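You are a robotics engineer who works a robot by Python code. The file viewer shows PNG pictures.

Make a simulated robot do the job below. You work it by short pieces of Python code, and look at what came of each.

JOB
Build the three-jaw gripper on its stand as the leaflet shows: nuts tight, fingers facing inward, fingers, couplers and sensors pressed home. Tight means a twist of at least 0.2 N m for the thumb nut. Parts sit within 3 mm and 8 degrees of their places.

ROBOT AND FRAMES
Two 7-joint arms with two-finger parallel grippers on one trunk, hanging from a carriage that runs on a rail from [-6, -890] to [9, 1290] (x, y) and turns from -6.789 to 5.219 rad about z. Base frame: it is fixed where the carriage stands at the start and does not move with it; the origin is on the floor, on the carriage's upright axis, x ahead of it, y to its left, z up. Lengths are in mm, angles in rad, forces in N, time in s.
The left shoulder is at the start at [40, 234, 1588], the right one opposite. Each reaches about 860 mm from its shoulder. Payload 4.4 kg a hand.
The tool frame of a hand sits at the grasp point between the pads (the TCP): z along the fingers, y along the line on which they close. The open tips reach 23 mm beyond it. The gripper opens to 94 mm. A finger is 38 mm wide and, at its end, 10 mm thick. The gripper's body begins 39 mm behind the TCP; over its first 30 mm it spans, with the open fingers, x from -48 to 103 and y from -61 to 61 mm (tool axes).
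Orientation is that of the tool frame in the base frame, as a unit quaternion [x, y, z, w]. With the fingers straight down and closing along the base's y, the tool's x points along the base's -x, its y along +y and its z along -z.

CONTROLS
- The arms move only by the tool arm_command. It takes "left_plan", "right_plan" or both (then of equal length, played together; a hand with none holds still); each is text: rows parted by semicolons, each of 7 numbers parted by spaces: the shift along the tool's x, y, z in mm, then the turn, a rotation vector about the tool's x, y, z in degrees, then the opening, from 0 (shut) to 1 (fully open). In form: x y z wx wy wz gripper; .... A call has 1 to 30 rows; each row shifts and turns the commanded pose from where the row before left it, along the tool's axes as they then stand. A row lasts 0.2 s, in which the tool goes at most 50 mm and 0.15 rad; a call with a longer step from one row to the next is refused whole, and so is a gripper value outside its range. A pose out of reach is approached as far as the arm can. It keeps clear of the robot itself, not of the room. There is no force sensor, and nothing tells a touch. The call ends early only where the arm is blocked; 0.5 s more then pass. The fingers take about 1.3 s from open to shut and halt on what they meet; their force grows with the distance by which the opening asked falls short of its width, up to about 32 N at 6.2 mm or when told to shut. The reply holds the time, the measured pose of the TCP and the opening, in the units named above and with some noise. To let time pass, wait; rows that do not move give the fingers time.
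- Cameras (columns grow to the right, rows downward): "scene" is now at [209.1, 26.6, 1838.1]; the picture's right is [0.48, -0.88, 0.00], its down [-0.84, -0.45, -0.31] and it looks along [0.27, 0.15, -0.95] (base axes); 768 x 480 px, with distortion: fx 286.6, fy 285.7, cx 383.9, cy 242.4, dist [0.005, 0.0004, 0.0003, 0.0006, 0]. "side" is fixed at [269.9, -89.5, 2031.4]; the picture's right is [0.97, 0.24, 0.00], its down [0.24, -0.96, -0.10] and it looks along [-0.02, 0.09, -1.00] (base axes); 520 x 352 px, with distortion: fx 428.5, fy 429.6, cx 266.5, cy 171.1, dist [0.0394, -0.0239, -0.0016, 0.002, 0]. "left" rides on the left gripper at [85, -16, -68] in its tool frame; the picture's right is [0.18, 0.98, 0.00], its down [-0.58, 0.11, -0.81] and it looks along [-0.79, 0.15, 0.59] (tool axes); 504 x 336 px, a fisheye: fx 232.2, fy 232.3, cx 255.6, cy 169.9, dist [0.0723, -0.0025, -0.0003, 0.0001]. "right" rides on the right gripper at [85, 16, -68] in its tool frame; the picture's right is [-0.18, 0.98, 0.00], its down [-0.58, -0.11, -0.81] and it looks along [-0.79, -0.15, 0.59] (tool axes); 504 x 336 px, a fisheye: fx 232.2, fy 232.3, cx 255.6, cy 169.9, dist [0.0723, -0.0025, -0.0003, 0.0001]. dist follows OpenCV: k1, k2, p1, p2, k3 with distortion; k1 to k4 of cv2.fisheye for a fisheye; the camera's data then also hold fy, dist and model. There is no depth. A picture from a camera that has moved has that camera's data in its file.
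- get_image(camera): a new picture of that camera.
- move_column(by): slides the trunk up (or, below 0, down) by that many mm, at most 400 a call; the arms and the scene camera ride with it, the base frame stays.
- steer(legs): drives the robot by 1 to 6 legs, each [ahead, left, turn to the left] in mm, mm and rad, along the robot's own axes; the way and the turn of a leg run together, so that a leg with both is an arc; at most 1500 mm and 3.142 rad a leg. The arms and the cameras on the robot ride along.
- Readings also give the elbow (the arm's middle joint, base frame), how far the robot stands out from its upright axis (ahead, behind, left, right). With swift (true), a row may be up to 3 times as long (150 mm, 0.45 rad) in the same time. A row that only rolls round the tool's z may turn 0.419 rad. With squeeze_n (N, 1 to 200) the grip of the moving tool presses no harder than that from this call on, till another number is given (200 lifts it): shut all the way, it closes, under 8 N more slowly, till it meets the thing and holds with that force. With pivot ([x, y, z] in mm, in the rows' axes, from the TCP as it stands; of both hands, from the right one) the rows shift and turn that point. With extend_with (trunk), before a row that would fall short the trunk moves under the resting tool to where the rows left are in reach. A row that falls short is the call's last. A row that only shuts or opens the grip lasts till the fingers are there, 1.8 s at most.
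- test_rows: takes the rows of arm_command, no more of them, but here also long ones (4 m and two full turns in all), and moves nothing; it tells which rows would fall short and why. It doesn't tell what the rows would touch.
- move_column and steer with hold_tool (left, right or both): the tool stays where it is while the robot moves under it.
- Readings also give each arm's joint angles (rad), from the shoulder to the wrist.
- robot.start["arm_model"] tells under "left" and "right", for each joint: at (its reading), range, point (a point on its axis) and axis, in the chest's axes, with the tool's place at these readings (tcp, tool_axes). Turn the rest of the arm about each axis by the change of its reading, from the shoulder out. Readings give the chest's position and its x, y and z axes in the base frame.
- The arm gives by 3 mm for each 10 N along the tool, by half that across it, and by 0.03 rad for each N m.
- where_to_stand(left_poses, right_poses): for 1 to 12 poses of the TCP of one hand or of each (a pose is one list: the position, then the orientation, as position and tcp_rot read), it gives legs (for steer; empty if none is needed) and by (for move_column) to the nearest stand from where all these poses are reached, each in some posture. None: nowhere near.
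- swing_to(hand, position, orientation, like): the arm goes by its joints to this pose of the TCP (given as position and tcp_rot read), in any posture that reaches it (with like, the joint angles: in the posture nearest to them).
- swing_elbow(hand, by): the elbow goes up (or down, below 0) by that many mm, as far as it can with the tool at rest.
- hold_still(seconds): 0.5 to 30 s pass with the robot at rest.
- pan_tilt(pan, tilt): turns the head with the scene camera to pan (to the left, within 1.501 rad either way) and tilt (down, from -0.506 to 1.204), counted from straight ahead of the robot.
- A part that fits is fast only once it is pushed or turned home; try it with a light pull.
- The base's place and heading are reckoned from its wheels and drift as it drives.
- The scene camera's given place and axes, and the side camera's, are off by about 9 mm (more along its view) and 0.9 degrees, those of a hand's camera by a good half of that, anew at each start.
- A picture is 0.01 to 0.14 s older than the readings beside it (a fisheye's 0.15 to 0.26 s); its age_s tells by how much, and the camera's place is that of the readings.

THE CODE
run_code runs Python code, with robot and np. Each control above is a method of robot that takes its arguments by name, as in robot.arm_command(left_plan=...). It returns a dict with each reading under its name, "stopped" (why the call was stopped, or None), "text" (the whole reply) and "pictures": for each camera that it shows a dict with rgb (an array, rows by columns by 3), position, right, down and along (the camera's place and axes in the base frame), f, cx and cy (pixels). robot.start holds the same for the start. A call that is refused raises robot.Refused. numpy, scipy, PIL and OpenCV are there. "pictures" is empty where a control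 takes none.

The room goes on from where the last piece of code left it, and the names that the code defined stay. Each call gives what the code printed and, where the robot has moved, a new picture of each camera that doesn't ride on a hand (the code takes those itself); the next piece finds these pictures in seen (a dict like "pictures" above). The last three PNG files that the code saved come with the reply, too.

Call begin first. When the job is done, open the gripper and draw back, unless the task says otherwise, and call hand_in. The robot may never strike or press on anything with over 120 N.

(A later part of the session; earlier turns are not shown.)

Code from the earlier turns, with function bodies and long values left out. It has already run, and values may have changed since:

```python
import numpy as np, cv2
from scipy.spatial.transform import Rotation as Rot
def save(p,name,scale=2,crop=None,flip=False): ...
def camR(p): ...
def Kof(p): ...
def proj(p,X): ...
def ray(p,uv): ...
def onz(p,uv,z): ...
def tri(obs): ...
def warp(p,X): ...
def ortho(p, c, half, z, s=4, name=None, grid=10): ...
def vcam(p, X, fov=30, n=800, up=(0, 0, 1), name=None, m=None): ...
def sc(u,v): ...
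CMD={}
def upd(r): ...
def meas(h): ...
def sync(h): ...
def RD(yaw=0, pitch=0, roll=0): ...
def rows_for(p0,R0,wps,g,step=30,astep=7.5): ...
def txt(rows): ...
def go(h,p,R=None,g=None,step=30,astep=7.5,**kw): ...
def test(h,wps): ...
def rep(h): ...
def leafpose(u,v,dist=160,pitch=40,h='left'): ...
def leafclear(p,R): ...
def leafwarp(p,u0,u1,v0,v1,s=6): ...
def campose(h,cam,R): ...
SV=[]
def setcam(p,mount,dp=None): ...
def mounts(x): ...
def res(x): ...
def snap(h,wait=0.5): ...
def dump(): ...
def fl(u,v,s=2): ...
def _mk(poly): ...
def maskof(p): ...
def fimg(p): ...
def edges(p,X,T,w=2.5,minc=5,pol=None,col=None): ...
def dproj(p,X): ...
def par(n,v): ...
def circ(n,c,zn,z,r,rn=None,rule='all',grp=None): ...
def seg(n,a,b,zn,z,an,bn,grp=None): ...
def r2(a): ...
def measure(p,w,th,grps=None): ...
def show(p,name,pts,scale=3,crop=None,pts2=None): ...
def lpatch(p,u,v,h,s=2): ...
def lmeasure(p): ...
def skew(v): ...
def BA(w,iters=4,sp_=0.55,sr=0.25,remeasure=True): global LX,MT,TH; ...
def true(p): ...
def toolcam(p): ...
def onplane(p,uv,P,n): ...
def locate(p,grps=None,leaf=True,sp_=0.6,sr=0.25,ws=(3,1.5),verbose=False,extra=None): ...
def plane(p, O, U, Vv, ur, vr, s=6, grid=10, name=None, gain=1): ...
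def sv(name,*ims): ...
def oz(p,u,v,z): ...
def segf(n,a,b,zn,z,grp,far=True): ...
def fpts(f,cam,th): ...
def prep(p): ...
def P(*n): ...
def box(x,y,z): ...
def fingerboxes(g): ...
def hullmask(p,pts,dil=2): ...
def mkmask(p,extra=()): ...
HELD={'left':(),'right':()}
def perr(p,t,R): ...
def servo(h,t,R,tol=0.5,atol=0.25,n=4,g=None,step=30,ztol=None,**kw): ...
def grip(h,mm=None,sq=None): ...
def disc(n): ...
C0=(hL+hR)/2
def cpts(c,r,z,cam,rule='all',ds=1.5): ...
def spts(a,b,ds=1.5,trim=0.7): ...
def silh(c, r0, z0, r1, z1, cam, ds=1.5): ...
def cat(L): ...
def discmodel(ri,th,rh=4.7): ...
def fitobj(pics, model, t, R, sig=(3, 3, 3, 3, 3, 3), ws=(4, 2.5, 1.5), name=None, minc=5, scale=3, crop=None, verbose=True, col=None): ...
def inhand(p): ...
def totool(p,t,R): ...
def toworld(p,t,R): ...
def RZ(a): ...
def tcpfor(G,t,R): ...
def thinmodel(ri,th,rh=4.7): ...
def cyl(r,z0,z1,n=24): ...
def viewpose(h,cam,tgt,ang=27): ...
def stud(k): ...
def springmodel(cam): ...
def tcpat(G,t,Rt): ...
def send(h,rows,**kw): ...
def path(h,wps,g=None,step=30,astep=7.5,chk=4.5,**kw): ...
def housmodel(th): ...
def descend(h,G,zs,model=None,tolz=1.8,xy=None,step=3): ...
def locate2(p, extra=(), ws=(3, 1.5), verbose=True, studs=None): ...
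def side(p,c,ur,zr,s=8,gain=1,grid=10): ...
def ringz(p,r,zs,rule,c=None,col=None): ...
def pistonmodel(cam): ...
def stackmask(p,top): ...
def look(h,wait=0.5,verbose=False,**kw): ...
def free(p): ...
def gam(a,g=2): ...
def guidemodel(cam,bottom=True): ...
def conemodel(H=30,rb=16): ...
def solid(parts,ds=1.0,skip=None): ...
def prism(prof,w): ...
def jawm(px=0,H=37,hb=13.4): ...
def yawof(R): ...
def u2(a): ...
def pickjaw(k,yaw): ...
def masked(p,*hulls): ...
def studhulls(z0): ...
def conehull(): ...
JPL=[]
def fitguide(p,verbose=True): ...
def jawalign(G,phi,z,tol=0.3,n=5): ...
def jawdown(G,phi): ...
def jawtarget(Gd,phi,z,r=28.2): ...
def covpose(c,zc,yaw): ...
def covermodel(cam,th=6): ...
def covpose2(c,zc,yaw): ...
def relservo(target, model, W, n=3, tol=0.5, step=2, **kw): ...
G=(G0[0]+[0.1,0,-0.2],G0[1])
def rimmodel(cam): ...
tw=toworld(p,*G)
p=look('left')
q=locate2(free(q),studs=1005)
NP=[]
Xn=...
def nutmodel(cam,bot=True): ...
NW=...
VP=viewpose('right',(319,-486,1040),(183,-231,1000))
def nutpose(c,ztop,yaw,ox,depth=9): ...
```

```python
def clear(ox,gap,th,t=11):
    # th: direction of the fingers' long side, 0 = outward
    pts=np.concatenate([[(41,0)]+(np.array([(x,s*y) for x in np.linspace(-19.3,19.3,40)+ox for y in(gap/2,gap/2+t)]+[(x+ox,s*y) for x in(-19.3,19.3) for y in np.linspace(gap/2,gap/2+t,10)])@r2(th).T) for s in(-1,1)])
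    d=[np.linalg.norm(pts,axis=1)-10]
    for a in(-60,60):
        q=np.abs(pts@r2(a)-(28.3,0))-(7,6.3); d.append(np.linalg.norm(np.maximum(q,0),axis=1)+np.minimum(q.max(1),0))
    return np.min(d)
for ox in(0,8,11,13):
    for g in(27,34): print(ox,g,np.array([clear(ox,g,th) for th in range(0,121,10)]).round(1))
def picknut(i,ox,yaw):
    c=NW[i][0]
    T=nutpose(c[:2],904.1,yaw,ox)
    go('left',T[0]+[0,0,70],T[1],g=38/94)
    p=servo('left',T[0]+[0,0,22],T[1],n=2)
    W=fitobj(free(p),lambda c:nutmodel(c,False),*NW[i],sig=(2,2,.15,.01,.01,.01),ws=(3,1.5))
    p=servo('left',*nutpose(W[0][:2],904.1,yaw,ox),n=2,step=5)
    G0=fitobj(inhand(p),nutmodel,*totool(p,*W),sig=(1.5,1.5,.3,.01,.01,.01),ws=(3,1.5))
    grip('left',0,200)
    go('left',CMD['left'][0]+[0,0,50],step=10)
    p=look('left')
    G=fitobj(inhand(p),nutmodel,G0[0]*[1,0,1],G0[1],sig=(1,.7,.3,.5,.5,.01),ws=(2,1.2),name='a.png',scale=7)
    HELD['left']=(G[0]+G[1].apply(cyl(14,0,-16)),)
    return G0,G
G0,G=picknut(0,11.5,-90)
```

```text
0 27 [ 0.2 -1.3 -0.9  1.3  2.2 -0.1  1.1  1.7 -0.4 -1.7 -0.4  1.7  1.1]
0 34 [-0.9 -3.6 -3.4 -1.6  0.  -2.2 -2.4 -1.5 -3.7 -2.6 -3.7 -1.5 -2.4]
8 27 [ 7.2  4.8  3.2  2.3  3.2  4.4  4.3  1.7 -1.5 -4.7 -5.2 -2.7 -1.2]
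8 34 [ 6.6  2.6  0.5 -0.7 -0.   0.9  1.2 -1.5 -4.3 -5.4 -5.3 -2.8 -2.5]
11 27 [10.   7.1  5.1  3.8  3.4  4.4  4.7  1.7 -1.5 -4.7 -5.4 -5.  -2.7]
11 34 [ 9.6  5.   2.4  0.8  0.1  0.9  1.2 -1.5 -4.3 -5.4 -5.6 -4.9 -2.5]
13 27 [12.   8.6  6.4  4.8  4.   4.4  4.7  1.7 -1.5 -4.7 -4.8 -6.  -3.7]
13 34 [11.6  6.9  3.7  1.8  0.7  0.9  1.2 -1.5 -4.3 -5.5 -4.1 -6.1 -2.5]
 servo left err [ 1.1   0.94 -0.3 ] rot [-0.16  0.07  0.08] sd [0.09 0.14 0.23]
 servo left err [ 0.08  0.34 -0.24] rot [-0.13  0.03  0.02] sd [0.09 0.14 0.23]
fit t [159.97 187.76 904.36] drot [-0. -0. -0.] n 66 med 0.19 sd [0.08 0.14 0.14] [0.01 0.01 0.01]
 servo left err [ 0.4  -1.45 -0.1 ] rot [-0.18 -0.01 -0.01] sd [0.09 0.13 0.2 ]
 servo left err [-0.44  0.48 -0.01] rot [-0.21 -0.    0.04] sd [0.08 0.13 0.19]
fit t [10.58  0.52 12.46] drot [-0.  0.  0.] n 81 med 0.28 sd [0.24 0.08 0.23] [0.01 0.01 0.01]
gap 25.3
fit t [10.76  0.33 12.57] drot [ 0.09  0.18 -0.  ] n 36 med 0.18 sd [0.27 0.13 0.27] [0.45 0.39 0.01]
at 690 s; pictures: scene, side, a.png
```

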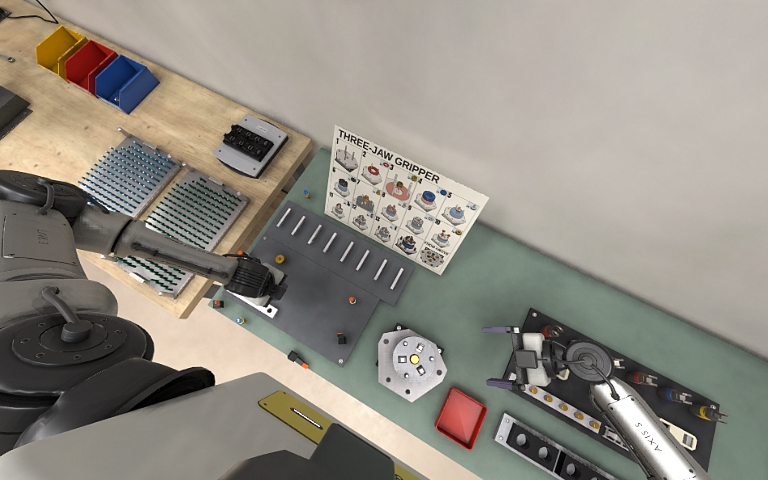

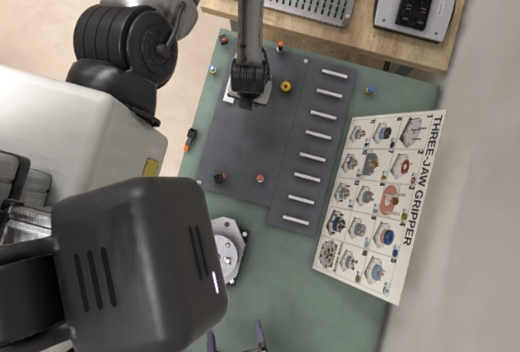

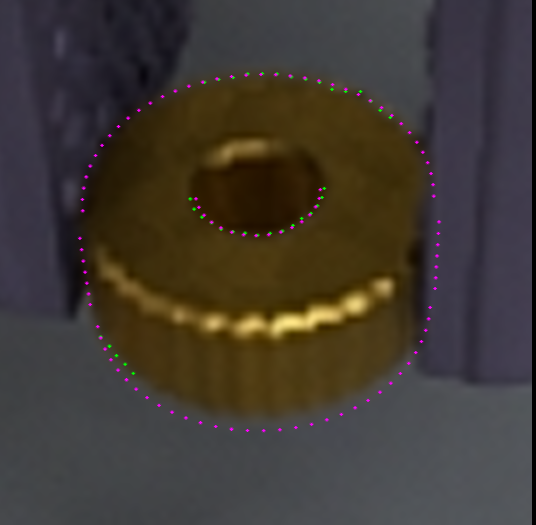

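```python
def nutmodel(cam,bot=True):
    L=[cpts((0,0),13.2,0,cam,'far',1.2),cpts((0,0),4.7,0,cam,'near',0.9)]+silh((0,0),13.6,-9,13.6,-1.5,cam,1.2)
    if bot: L.append(cpts((0,0),13.2,-10.2,cam,'near',1.2))
    return cat(L)
G=(np.array([10.7,0.3,12.6]),G[1])
def posthulls(): return JPL+[conehull()]
def stackmask(p,top):
    m=hullmask(p,np.r_[C0,0]+cyl(53,936,top),1)
    for k in range(3): m|=hullmask(p,np.r_[stud(k),0]+cyl(14,1002,1019,12),1)
    for X in JPL: m|=hullmask(p,X,1)
    return m
go('left',(200,50,1050),RD(-40)); go('left',(200,-100,1075),RD(15))
Rt=RD(15)
go('left',*tcpat(G,np.r_[stud(1),1060],Rt))
p=servo('left',*tcpat(G,np.r_[stud(1),1036],Rt),n=4,tol=0.4,step=8)
q=look('right'); q=locate2(free(q),studs=1005)
tw=toworld(p,*G); print(tw[0]-np.r_[stud(1),0])
sv('a.png',show(p,None,None,4,(170,10,350,170)),side(q,stud(1),(-30,30),(995,1050),12))
show(p,'b.png',p['ee'],2);
```

```text
servo left err [-2.44  0.12 -2.18] rot [ 0.04  0.1  -0.04] sd [0.2  0.18 0.21]
 servo left err [ 0.22 -0.42 -0.38] rot [ 0.03 -0.03  0.02] sd [0.21 0.19 0.22]
 servo left err [ 0.32 -0.52  0.47] rot [0.07 0.   0.01] sd [0.21 0.2  0.22]
 servo left err [-0.22  0.32  0.44] rot [ 0.01  0.06 -0.04] sd [0.22 0.21 0.22]
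loc2 n 69 med 0.12 [ 0.53  0.34 -0.81 -0.12 -0.14 -0.08] [0.29 0.45 0.29]
[  -0.23    0.33 1036.45]
at 700 s; pictures: scene, side, a.png, b.png
```

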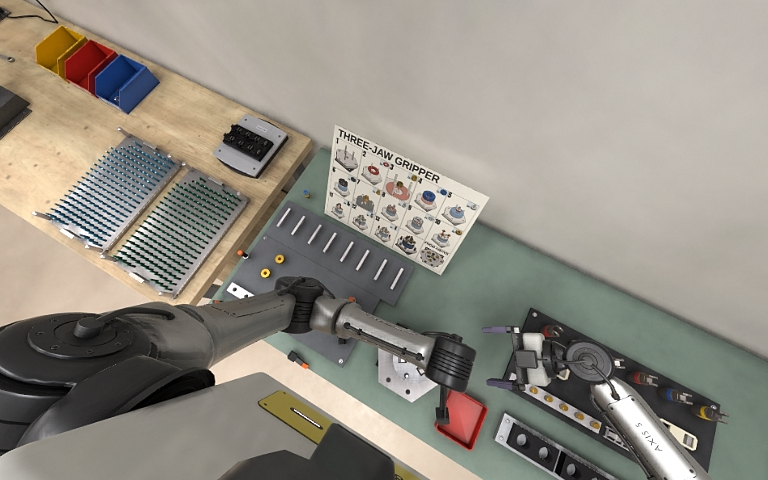

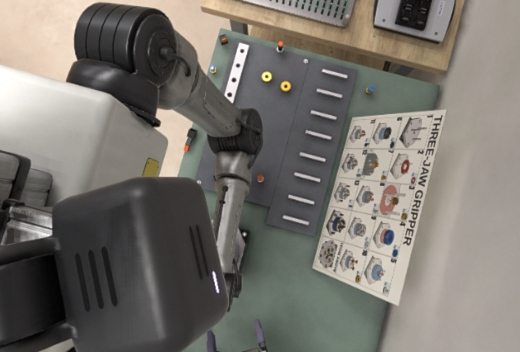

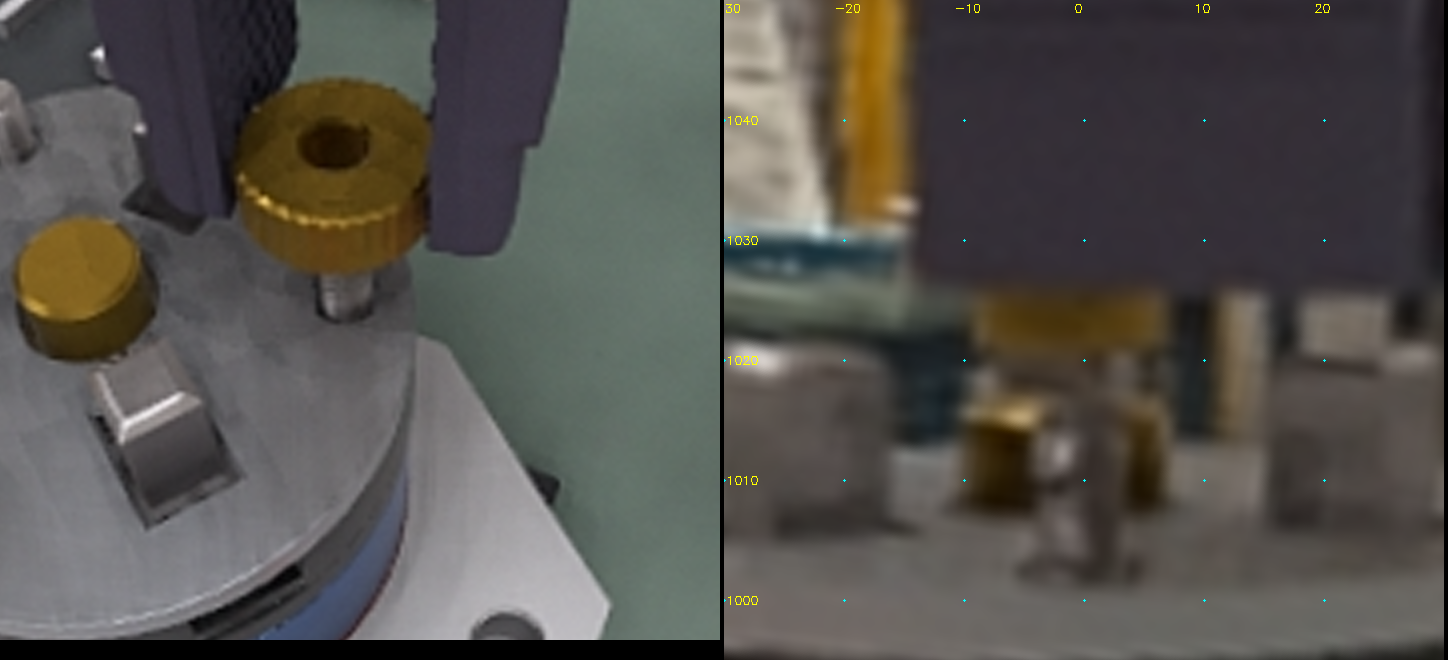

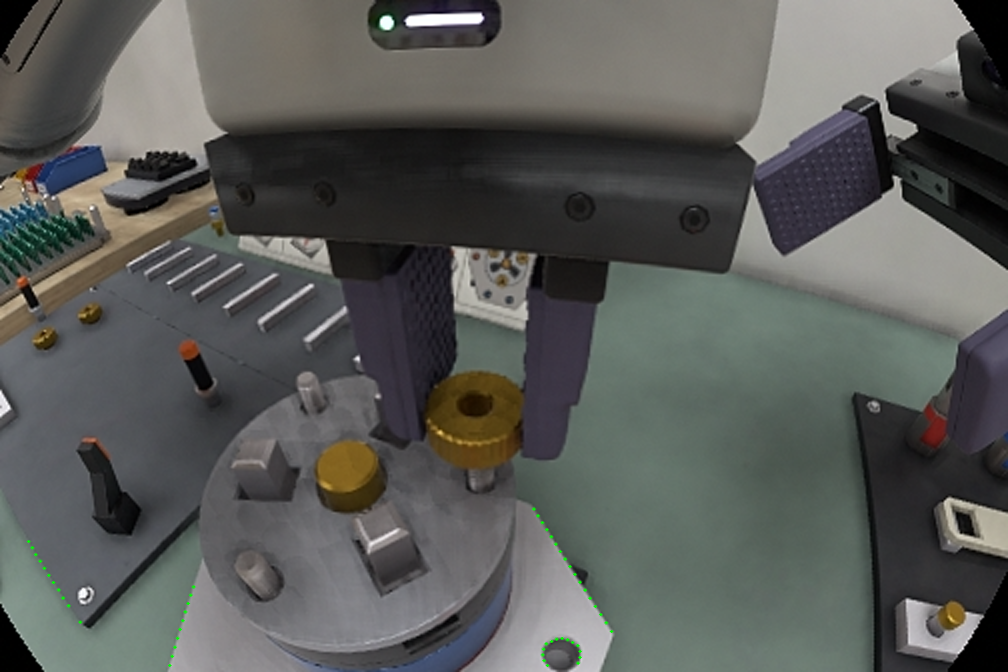

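```python
p=descend('left',G,[1032,1029.5,1027.5],None,xy=stud(1),step=1,tolz=1.6)
fitobj(inhand(p),nutmodel,*G,sig=(1,.7,1,3,3,.01),ws=(2,1.2))
q=look('right'); q=locate2(free(q),studs=1005)
sv('a.png',show(p,None,None,4,(170,10,350,170)),side(q,stud(1),(-30,30),(995,1050),12))
```

```text
aim 1032 obj [  -0.08    0.15 1032.3 ] [  0.46  -0.02 104.9 ] lag 0.72
aim 1029.5 obj [   0.13    0.36 1030.06] [  0.42   0.07 104.91] lag 1.29
aim 1027.5 obj [   0.1     0.44 1027.21] [  0.32   0.13 104.98] lag 1.02
fit t [11.49  0.23 11.9 ] drot [0.97 0.28 0.  ] n 52 med 0.10 sd [0.3  0.12 0.38] [1.01 0.66 0.01]
loc2 n 64 med 0.10 [ 0.67  0.14 -0.74 -0.14 -0.11 -0.06] [0.3  0.44 0.29]
at 706 s; pictures: scene, side, a.png
```

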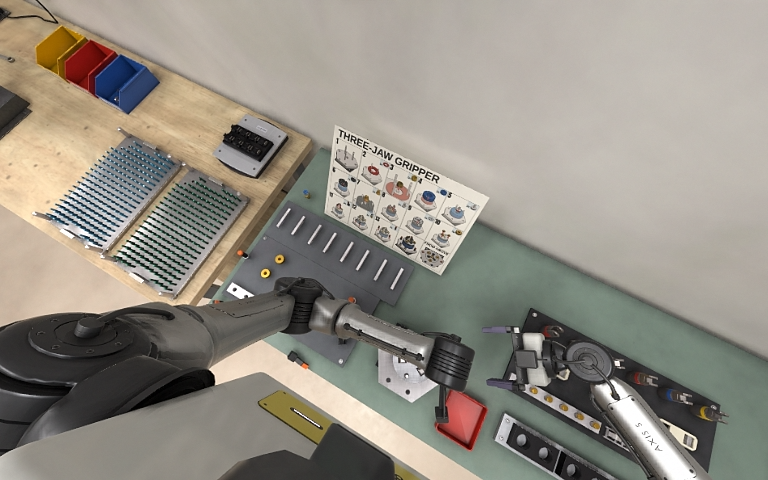

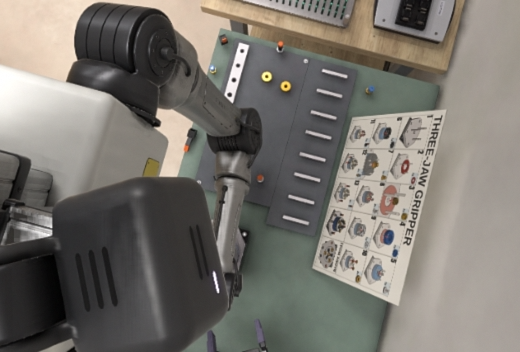

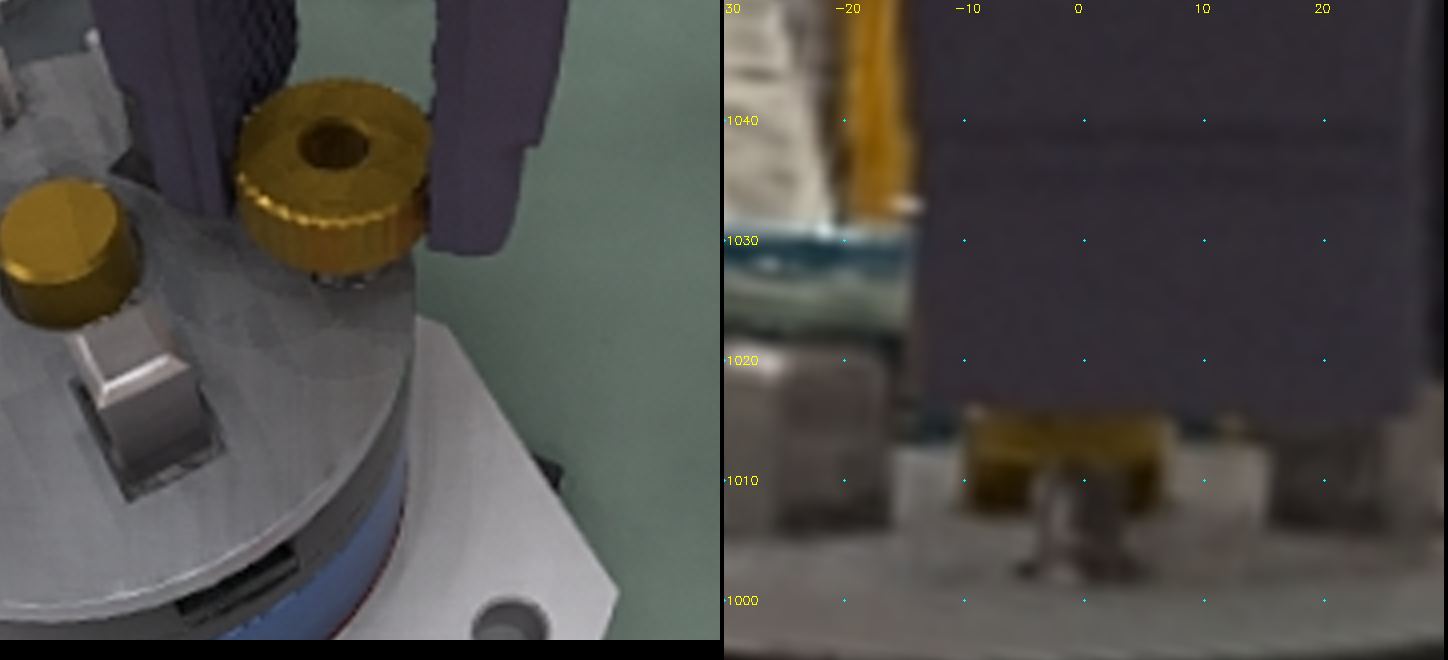

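```python
def twist(h,piv,deg,dz=0,da=7.5,chk=7):
    # piv: axis point in tool frame; turn about the vertical by deg (+ = counter-clockwise from above)
    p0,R0=CMD[h]; c=p0+R0.apply(piv); n=max(1,int(np.ceil(abs(deg)/da))); W=[]
    for i in range(1,n+1):
        R=RZ(deg*i/n)*R0; W.append((c+[0,0,dz*i/n]-R.apply(piv),R))
    return path(h,W,astep=8.4,chk=chk)
def handyaw(R): v=R.apply([-1,0,0]); return np.degrees(np.arctan2(v[1],v[0]))
def wrap(a): return (a+180)%360-180
def nstat(k,G,tag=''):
    p=look('left'); tw=toworld(p,*G); cw=CMD['left'][0]+CMD['left'][1].apply(G[0])
    print(tag,'yaw %.1f'%handyaw(p['Rw']),'lagyaw %.2f'%wrap(handyaw(p['Rw'])-handyaw(CMD['left'][1])),'nut',tw[0]-np.r_[stud(k),0],'cmd-true',cw-tw[0],'gap',p['gap'])
    return p,tw,cw
twist('left',G[0],-25); p,tw,cw=nstat(1,G)
for i in range(3):
    go('left',CMD['left'][0]+[0,0,-2],step=1,chk=7); p,tw,cw=nstat(1,G)
    if (tw[0]-cw)[2]>2.8: break
q=look('right'); q=locate2(free(q),studs=1005)
sv('a.png',show(p,None,None,4,(170,10,350,170)),side(q,stud(1),(-30,30),(995,1050),12))
```

```text
yaw -10.1 lagyaw -0.11 nut [   0.05    0.32 1026.88] cmd-true [ 0.05 -0.83 -0.68] gap 25.3
 yaw -10.1 lagyaw -0.15 nut [   0.05    0.02 1025.3 ] cmd-true [ 0.05 -0.53 -1.1 ] gap 25.3
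 yaw -10.1 lagyaw -0.12 nut [   0.69   -0.09 1022.91] cmd-true [-0.59 -0.42 -0.71] gap 25.3
 yaw -10.1 lagyaw -0.12 nut [   0.63   -0.17 1022.87] cmd-true [-0.53 -0.34 -2.67] gap 25.3
loc2 n 63 med 0.08 [ 0.55 -0.01 -0.72 -0.11 -0.16 -0.08] [0.32 0.45 0.29]
at 711 s; pictures: scene, side, a.png
```

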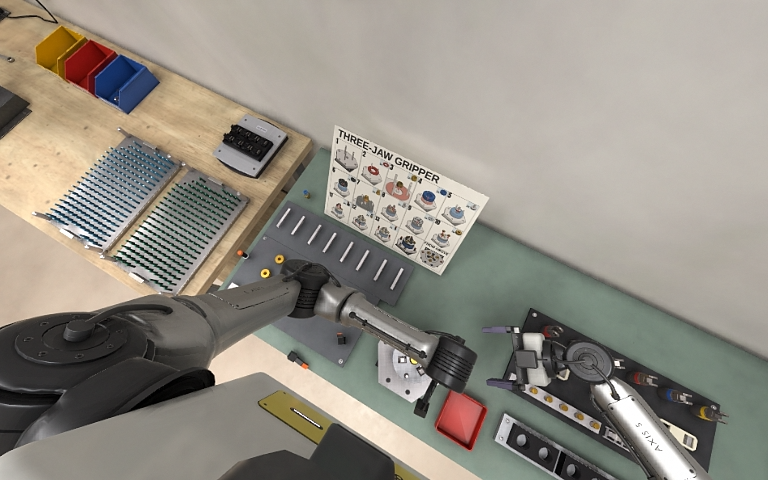

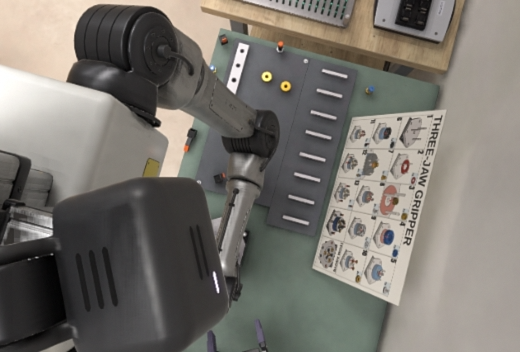

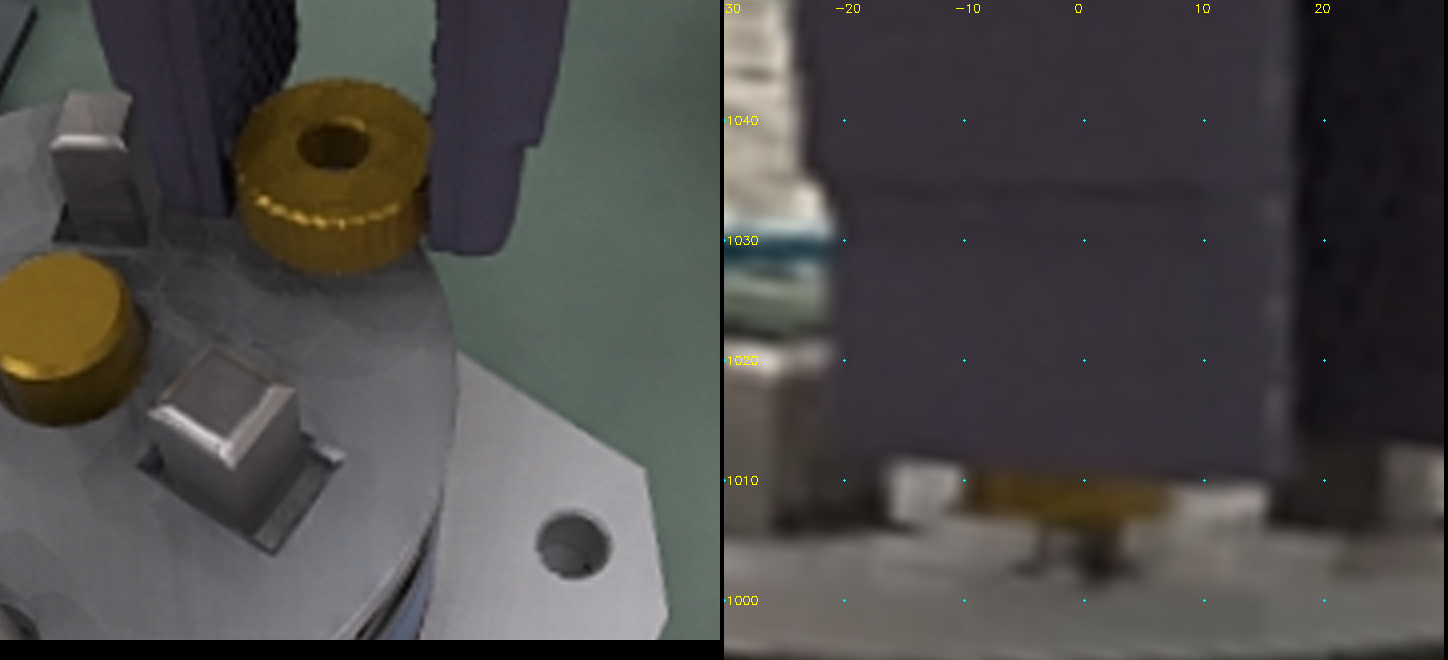

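```python
for i in range(3):
    twist('left',G[0],-36,-0.3); p,tw,cw=nstat(1,G)
fitobj(inhand(p),nutmodel,*G,sig=(1,.7,1,3,3,.01),ws=(2,1.2))
q=look('right'); q=locate2(free(q),studs=1005)
sv('a.png',show(p,None,None,4,(170,10,350,170)),side(q,stud(1),(-30,30),(995,1050),12))
```

```text
yaw -46.0 lagyaw 0.04 nut [   0.5    -0.32 1022.96] cmd-true [-0.4  -0.19 -3.06] gap 25.3
 yaw -82.1 lagyaw -0.07 nut [   0.49   -0.46 1022.64] cmd-true [-0.4  -0.05 -3.04] gap 25.3
 yaw -118.1 lagyaw -0.07 nut [   0.12   -0.49 1022.46] cmd-true [-0.02 -0.02 -3.16] gap 25.3
fit t [11.35  0.15 11.97] drot [-0.55  0.66 -0.  ] n 48 med 0.15 sd [0.32 0.15 0.41] [1.19 0.71 0.01]
loc2 n 67 med 0.11 [ 0.56 -0.03 -0.8  -0.12 -0.16 -0.11] [0.3  0.46 0.29]
at 718 s; pictures: scene, side, a.png
```

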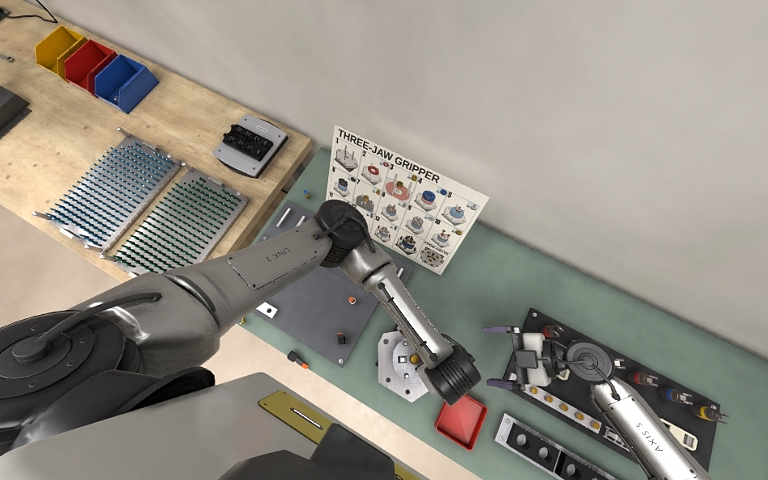

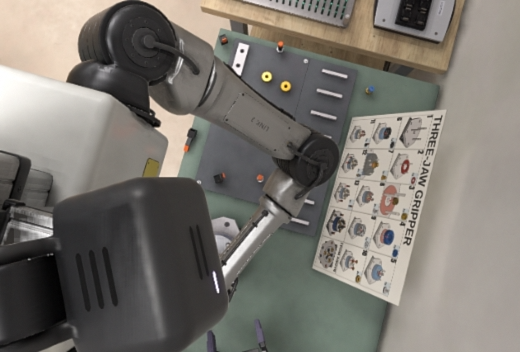

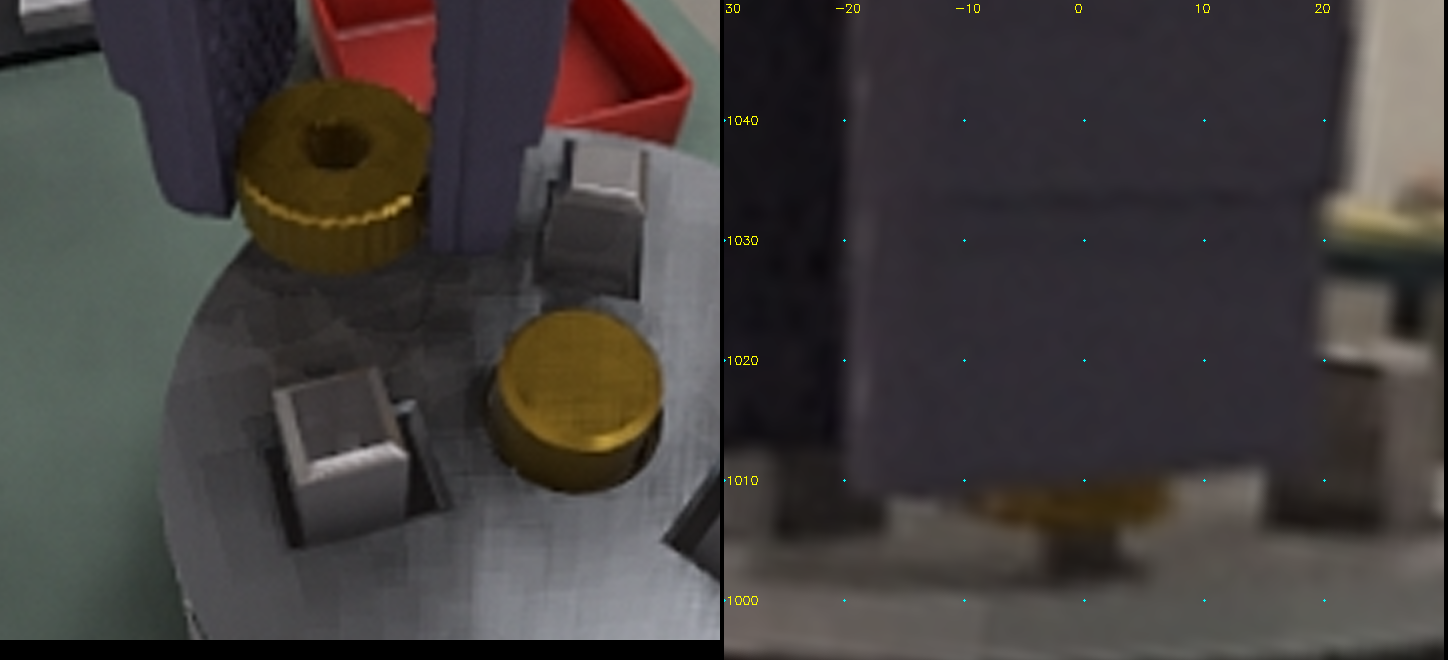

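```python
import inspect
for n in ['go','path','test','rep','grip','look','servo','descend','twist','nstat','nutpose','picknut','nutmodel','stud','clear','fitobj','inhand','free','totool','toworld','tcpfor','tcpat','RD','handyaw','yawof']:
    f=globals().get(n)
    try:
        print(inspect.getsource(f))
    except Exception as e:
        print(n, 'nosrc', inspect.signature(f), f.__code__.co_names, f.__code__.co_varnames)
```

```text
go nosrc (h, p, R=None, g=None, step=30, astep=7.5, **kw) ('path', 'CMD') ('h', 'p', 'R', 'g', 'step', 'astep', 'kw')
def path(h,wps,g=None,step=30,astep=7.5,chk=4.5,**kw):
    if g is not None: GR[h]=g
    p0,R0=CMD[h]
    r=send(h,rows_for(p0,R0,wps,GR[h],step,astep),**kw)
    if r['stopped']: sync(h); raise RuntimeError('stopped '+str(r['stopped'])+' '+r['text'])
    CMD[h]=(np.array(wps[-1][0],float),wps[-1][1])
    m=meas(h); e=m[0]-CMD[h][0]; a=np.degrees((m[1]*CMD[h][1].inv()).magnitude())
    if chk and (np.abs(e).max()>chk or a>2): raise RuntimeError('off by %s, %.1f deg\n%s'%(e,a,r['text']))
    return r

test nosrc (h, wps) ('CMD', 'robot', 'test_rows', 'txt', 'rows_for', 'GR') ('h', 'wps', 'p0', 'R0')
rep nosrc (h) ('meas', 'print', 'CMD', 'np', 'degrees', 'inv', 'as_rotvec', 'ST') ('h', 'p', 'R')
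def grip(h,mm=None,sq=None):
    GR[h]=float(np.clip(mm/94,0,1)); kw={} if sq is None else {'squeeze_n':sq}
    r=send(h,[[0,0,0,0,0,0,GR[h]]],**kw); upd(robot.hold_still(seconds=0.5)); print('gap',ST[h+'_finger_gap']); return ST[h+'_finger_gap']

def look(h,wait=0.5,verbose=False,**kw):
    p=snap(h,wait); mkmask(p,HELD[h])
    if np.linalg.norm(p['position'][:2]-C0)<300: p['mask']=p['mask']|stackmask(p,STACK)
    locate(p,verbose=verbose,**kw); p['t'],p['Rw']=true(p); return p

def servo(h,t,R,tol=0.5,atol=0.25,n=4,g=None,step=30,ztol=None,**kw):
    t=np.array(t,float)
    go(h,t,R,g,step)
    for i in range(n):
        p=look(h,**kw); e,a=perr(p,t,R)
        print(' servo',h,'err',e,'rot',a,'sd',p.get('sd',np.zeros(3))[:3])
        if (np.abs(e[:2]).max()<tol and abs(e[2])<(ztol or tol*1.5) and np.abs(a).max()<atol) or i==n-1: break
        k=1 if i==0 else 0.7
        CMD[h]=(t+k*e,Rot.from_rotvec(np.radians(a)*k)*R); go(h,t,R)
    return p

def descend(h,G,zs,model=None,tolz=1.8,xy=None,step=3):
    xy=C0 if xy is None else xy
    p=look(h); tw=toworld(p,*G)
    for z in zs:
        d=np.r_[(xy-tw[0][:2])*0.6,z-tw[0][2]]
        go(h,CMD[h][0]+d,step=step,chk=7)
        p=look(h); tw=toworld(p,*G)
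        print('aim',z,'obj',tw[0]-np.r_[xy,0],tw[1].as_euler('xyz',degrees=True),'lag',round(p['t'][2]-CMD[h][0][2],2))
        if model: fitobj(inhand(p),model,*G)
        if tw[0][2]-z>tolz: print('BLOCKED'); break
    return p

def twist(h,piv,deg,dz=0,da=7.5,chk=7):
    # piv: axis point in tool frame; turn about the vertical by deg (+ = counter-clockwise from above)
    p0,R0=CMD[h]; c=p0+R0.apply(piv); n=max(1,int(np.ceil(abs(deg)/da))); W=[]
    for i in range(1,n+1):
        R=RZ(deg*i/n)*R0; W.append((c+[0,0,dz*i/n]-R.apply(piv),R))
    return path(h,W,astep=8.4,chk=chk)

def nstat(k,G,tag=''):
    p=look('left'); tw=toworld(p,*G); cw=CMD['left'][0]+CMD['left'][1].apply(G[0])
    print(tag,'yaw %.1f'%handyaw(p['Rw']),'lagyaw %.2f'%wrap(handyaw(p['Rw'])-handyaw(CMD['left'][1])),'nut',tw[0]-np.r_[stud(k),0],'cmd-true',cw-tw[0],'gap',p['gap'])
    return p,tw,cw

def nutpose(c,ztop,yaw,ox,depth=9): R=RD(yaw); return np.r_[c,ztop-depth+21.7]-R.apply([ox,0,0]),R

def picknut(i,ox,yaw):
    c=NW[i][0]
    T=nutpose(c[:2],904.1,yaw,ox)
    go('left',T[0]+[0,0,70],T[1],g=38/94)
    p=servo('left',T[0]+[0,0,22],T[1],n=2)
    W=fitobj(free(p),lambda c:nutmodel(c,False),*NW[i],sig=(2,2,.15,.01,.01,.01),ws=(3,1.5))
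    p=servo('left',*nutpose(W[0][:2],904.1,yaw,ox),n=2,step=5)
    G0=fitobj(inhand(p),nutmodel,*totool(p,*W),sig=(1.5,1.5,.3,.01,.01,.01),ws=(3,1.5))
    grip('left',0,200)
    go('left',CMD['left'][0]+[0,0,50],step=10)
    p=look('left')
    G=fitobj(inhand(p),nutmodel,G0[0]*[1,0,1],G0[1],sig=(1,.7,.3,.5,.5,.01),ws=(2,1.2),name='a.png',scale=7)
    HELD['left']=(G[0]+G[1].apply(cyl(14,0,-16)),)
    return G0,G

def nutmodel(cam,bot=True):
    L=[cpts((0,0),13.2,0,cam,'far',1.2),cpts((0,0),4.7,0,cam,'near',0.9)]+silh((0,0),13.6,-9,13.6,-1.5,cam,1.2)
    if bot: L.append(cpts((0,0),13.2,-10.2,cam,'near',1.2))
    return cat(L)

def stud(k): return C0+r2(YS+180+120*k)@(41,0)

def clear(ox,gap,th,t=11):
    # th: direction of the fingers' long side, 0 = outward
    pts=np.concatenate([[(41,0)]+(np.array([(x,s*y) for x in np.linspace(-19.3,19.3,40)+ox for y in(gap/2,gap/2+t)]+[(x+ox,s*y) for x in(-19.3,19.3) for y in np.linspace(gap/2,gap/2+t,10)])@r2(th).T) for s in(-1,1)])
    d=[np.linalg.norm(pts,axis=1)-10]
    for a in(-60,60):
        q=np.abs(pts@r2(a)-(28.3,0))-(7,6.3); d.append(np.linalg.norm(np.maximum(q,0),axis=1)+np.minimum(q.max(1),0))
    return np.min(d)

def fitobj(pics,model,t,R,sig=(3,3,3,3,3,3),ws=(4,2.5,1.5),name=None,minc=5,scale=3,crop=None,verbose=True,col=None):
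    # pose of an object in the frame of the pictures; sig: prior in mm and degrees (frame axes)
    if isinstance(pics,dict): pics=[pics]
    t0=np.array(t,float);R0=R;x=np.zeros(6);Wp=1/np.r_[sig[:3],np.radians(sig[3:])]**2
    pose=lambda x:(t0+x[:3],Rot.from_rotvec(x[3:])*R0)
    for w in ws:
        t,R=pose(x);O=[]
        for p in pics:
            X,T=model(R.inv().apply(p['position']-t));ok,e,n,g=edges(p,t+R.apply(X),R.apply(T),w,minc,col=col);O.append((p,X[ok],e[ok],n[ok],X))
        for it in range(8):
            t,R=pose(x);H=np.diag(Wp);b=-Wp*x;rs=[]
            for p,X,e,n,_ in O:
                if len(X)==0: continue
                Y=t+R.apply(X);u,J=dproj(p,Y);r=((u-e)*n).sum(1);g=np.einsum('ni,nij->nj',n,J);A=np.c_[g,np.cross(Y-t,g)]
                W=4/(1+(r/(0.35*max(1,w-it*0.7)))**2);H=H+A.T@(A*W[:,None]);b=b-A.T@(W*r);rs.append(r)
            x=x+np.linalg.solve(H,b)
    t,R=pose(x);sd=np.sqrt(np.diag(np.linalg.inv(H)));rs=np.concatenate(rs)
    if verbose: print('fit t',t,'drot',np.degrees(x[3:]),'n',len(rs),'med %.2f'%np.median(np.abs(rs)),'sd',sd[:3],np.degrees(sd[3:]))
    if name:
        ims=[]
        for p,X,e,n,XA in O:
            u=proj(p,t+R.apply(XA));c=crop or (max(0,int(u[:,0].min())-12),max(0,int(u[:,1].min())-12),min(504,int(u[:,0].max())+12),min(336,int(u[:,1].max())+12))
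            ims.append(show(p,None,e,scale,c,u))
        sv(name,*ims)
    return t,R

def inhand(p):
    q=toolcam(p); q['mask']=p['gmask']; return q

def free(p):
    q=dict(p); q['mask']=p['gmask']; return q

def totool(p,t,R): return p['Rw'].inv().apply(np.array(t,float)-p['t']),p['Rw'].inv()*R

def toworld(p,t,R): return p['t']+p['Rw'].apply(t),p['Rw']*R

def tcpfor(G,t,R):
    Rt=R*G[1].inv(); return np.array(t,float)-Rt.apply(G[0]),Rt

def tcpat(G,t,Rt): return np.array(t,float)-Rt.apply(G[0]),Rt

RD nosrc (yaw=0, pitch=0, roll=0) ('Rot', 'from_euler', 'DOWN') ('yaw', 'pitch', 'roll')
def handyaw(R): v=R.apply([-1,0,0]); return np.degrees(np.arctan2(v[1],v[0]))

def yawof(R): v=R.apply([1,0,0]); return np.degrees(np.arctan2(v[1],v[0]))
at 718 s; pictures: none, as the robot has not moved
```

```python
p,tw,cw=nstat(1,G)
q=look('right')
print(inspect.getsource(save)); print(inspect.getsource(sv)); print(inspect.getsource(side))
save(p,'a.png',flip=True); save(q,'b.png',flip=True)
for g in (27,31,33,35,38):
    print(g,[round(clear(11.5,g,th),1) for th in range(0,91,10)])
print(G, CMD['left'][0], handyaw(CMD['left'][1]))
```

```text
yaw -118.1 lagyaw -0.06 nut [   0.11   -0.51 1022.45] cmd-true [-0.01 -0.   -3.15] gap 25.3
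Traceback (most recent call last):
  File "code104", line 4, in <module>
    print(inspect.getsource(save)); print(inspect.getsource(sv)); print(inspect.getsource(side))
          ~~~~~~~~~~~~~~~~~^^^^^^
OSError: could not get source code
at 719 s; pictures: scene, side
```

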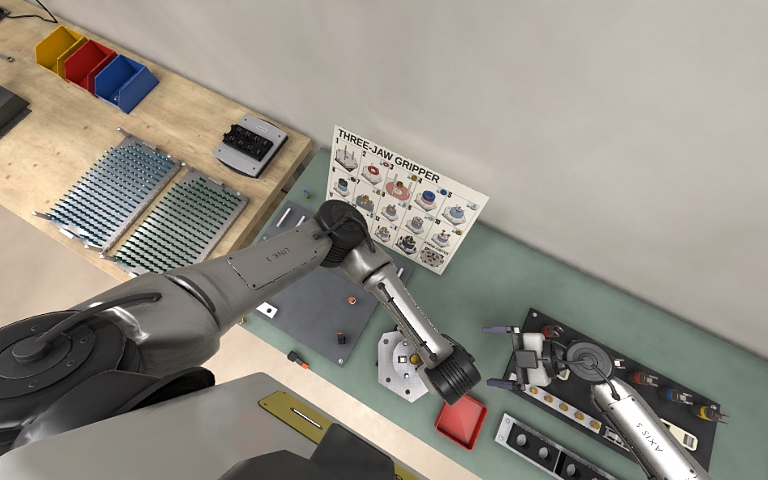

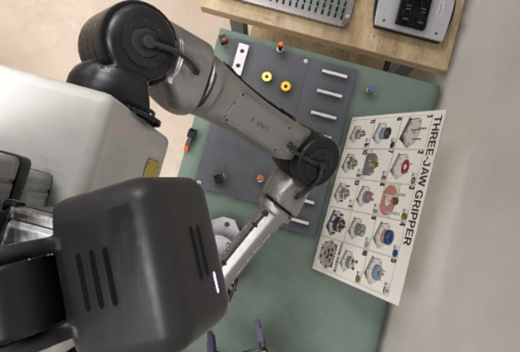

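```python
save(p,'a.png',flip=True); save(q,'b.png',flip=True)
for g in (27,31,33,35,38):
    print(g,[round(clear(11.5,g,th),1) for th in range(0,91,10)])
print(G, CMD['left'][0], handyaw(CMD['left'][1]))
```

```text
27 [np.float64(10.5), np.float64(7.5), np.float64(5.4), np.float64(4.1), np.float64(3.5), np.float64(4.4), np.float64(4.7), np.float64(1.7), np.float64(-1.6), np.float64(-4.7)]
31 [np.float64(10.1), np.float64(6.2), np.float64(3.9), np.float64(2.4), np.float64(1.6), np.float64(2.4), np.float64(2.7), np.float64(-0.2), np.float64(-3.2), np.float64(-6.2)]
33 [np.float64(10.1), np.float64(5.7), np.float64(3.1), np.float64(1.5), np.float64(0.7), np.float64(1.5), np.float64(1.7), np.float64(-1.0), np.float64(-3.8), np.float64(-6.1)]
35 [np.float64(10.1), np.float64(5.3), np.float64(2.4), np.float64(0.6), np.float64(-0.2), np.float64(0.5), np.float64(0.7), np.float64(-2.0), np.float64(-4.7), np.float64(-5.2)]
38 [np.float64(10.1), np.float64(5.1), np.float64(1.2), np.float64(-0.7), np.float64(-1.7), np.float64(-0.8), np.float64(-0.8), np.float64(-3.3), np.float64(-5.8), np.float64(-4.0)]
(array([10.7,  0.3, 12.6]), Rotation.from_matrix(array([[-0.  ,  1.  , -0.01],
                            [ 1.  ,  0.  ,  0.  ],
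                            [ 0.  , -0.01, -1.  ]]))) [ 198.32 -276.84 1031.9 ] -118.00000000000001
at 719 s; pictures: a.png, b.png
```

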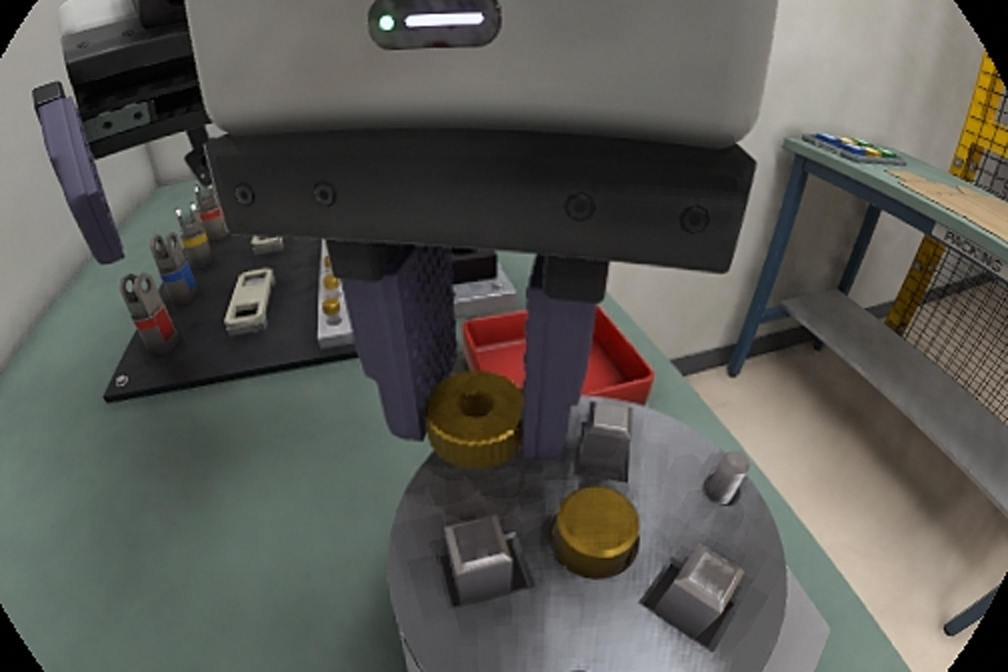

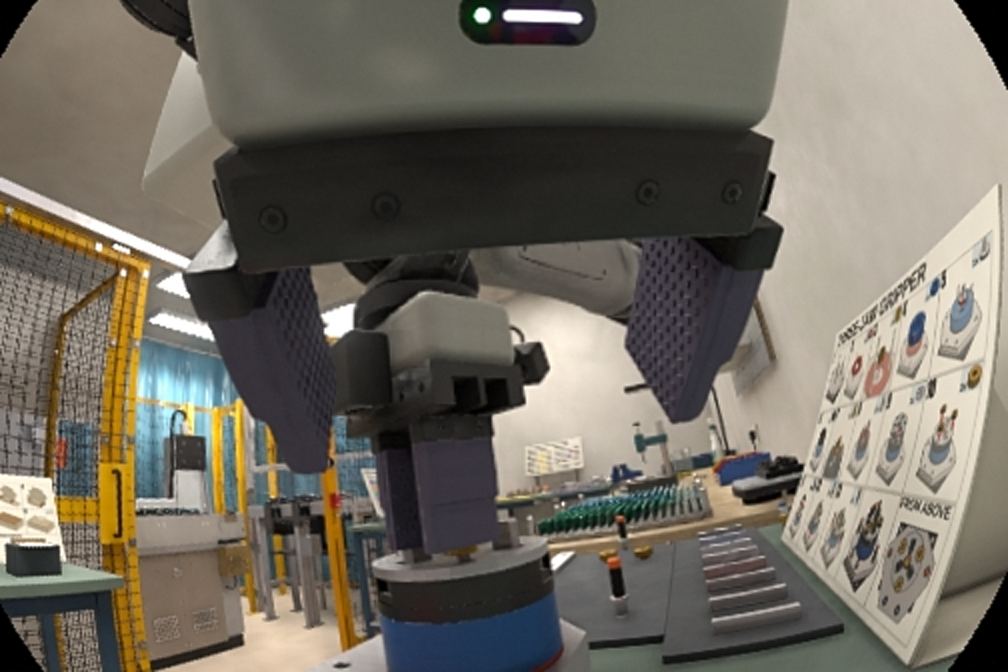

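```python
def nrelease(k,G,ox,lift=None):
    p=look('left'); tw=toworld(p,*G)
    up=np.clip(p['t'][2]-CMD['left'][0][2]-0.8,0,4)
    if up>0.3: go('left',CMD['left'][0]+[0,0,up],step=3,chk=7)
    grip('left',32.5,200); HELD['left']=()
    z=p['t'][2]-21.7
    go('left',CMD['left'][0]+[0,0,max(1021.8-z,3)],step=5)
    return tw[0][2]
def ngrab(k,ox,y0,zt,depth=9,name='a.png'):
    d=y0-handyaw(CMD['left'][1]); 
    d=d%360 if d<-5 else d
    twist('left',np.array([ox,0,0.]),d,chk=4.5)
    T=nutpose(stud(k),zt,y0,ox,depth)
    servo('left',np.r_[T[0][:2],1021.8+21.7],T[1],n=2,step=5)
    p=servo('left',*T,n=2,step=4)
    G0=fitobj(inhand(p),lambda c:nutmodel(c,True),*totool(p,np.r_[stud(k),zt],Rot.identity()),sig=(.4,.4,1.5,.01,.01,.01),ws=(3,1.5),name=name,scale=7)
    print('nut before grip',toworld(p,*G0)[0]-np.r_[stud(k),0])
    grip('left',0,200)
    p=look('left')
    G=totool(p,np.r_[stud(k),toworld(p,*G0)[0][2]],Rot.identity())
    HELD['left']=(G[0]+G[1].apply(cyl(14,0,-16)),)
    return G
zt=nrelease(1,G,11.5)
G=ngrab(1,11.5,0,zt)
print(G[0])
go('left',CMD['left'][0]+[0,0,-1.5],step=3,chk=7)
nstat(1,G)
for i in range(2):
    twist('left',G[0],-60,-0.25); p,tw,cw=nstat(1,G)
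fitobj(inhand(p),nutmodel,*G,sig=(1,.7,1,.5,.5,.01),ws=(2,1.2),name='b.png',scale=7)
```

```text
gap 32.5
 servo left err [ 0.77  1.47 -0.37] rot [0.02 0.16 0.1 ] sd [0.19 0.18 0.21]
 servo left err [ 0.45 -0.54  0.47] rot [0.06 0.23 0.07] sd [0.2  0.18 0.22]
 servo left err [ 0.57 -0.73  0.64] rot [0.06 0.16 0.17] sd [0.19 0.17 0.21]
 servo left err [-0.58  0.49 -0.18] rot [-0.21 -0.65 -0.4 ] sd [0.19 0.17 0.2 ]
fit t [11.25 -0.71 11.8 ] drot [ 0.  0. -0.] n 82 med 0.16 sd [0.2  0.07 0.23] [0.01 0.01 0.01]
nut before grip [  -0.2    -0.19 1023.04]
gap 25.6
[11.4   0.13 11.8 ]
 yaw -0.4 lagyaw -0.37 nut [   0.      0.   1023.06] cmd-true [ 0.1   0.12 -1.2 ] gap 25.6
 yaw -60.2 lagyaw -0.19 nut [   0.2     0.02 1022.98] cmd-true [-0.09  0.11 -1.37] gap 25.6
 yaw -120.2 lagyaw -0.23 nut [   0.18   -0.09 1022.3 ] cmd-true [-0.08  0.21 -0.95] gap 25.6
fit t [11.35  0.28 11.8 ] drot [ 0.2   0.17 -0.  ] n 48 med 0.15 sd [0.3  0.13 0.36] [0.46 0.41 0.01]
at 737 s; pictures: scene, side, a.png, b.png
```

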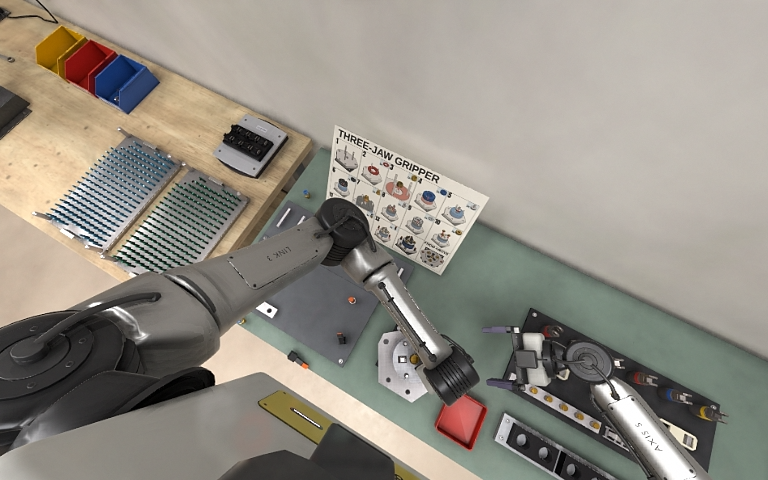

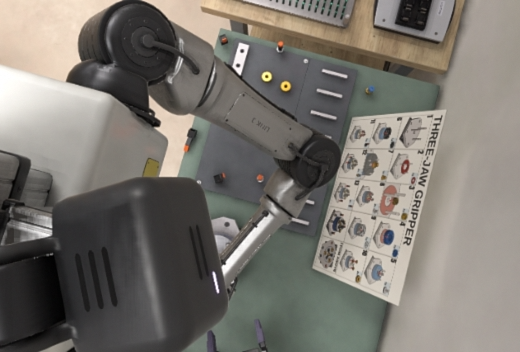

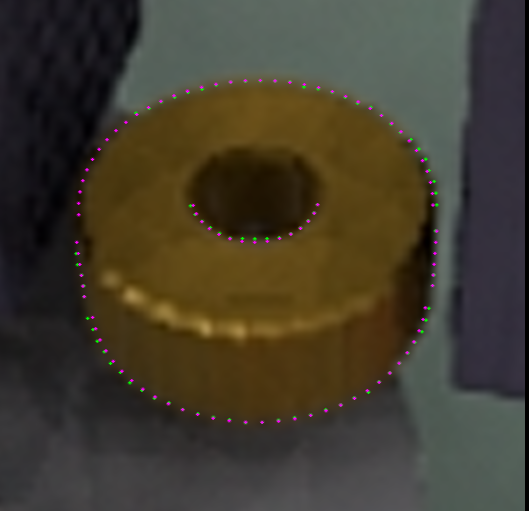

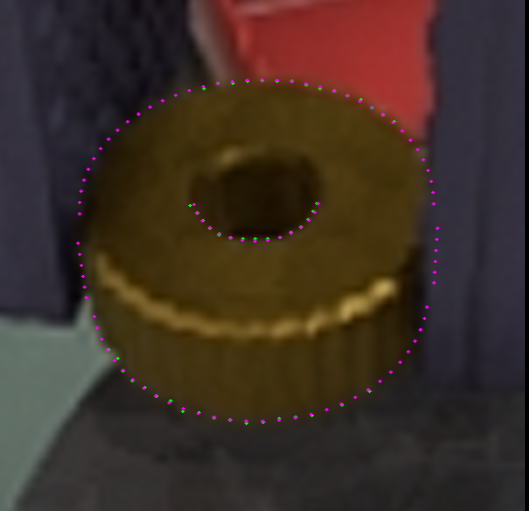

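```python
QS=[]
def nside(k,tag=''):
    q=look('right'); q=locate2(free(q),studs=1005,verbose=False); QS.append(q)
    return side(q,stud(k),(-22,22),(996,1030),s=12,grid=5)
zt=nrelease(1,G,11.5)
go('left',CMD['left'][0]+[0,0,8],step=5)
im0=nside(1)
G=ngrab(1,11.5,0,zt+.4)
go('left',CMD['left'][0]+[0,0,-2.5],step=3,chk=7)
nstat(1,G)
for i in range(2):
    twist('left',G[0],-60,-0.25); p,tw,cw=nstat(1,G)
zt=nrelease(1,G,11.5)
go('left',CMD['left'][0]+[0,0,8],step=5)
im1=nside(1)
sv('b.png',im0,im1)
```

```text
gap 32.3
 servo left err [-1.3  -0.33 -0.45] rot [-0.07 -0.33 -0.2 ] sd [0.2  0.18 0.22]
 servo left err [ 0.14 -0.82 -0.39] rot [-0.02 -0.33 -0.23] sd [0.2  0.18 0.21]
 servo left err [ 0.63 -0.07  0.26] rot [-0.   -0.35 -0.19] sd [0.19 0.17 0.21]
 servo left err [-0.62  0.1   0.31] rot [0.19 0.33 0.36] sd [0.19 0.17 0.21]
fit t [10.9  -0.47 13.44] drot [0. 0. 0.] n 79 med 0.20 sd [0.21 0.07 0.24] [0.01 0.01 0.01]
nut before grip [  -0.1    -0.4  1022.34]
gap 25.4
 yaw 0.2 lagyaw 0.22 nut [   0.01   -0.01 1022.41] cmd-true [ 0.41  0.32 -2.94] gap 25.4
 yaw -59.9 lagyaw 0.07 nut [   0.16    0.22 1022.3 ] cmd-true [ 0.26  0.09 -3.09] gap 25.4
 yaw -119.7 lagyaw 0.34 nut [   0.93    0.17 1022.44] cmd-true [-0.51  0.14 -3.47] gap 25.4
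gap 32.0
at 761 s; pictures: scene, side, a.png, b.png
```

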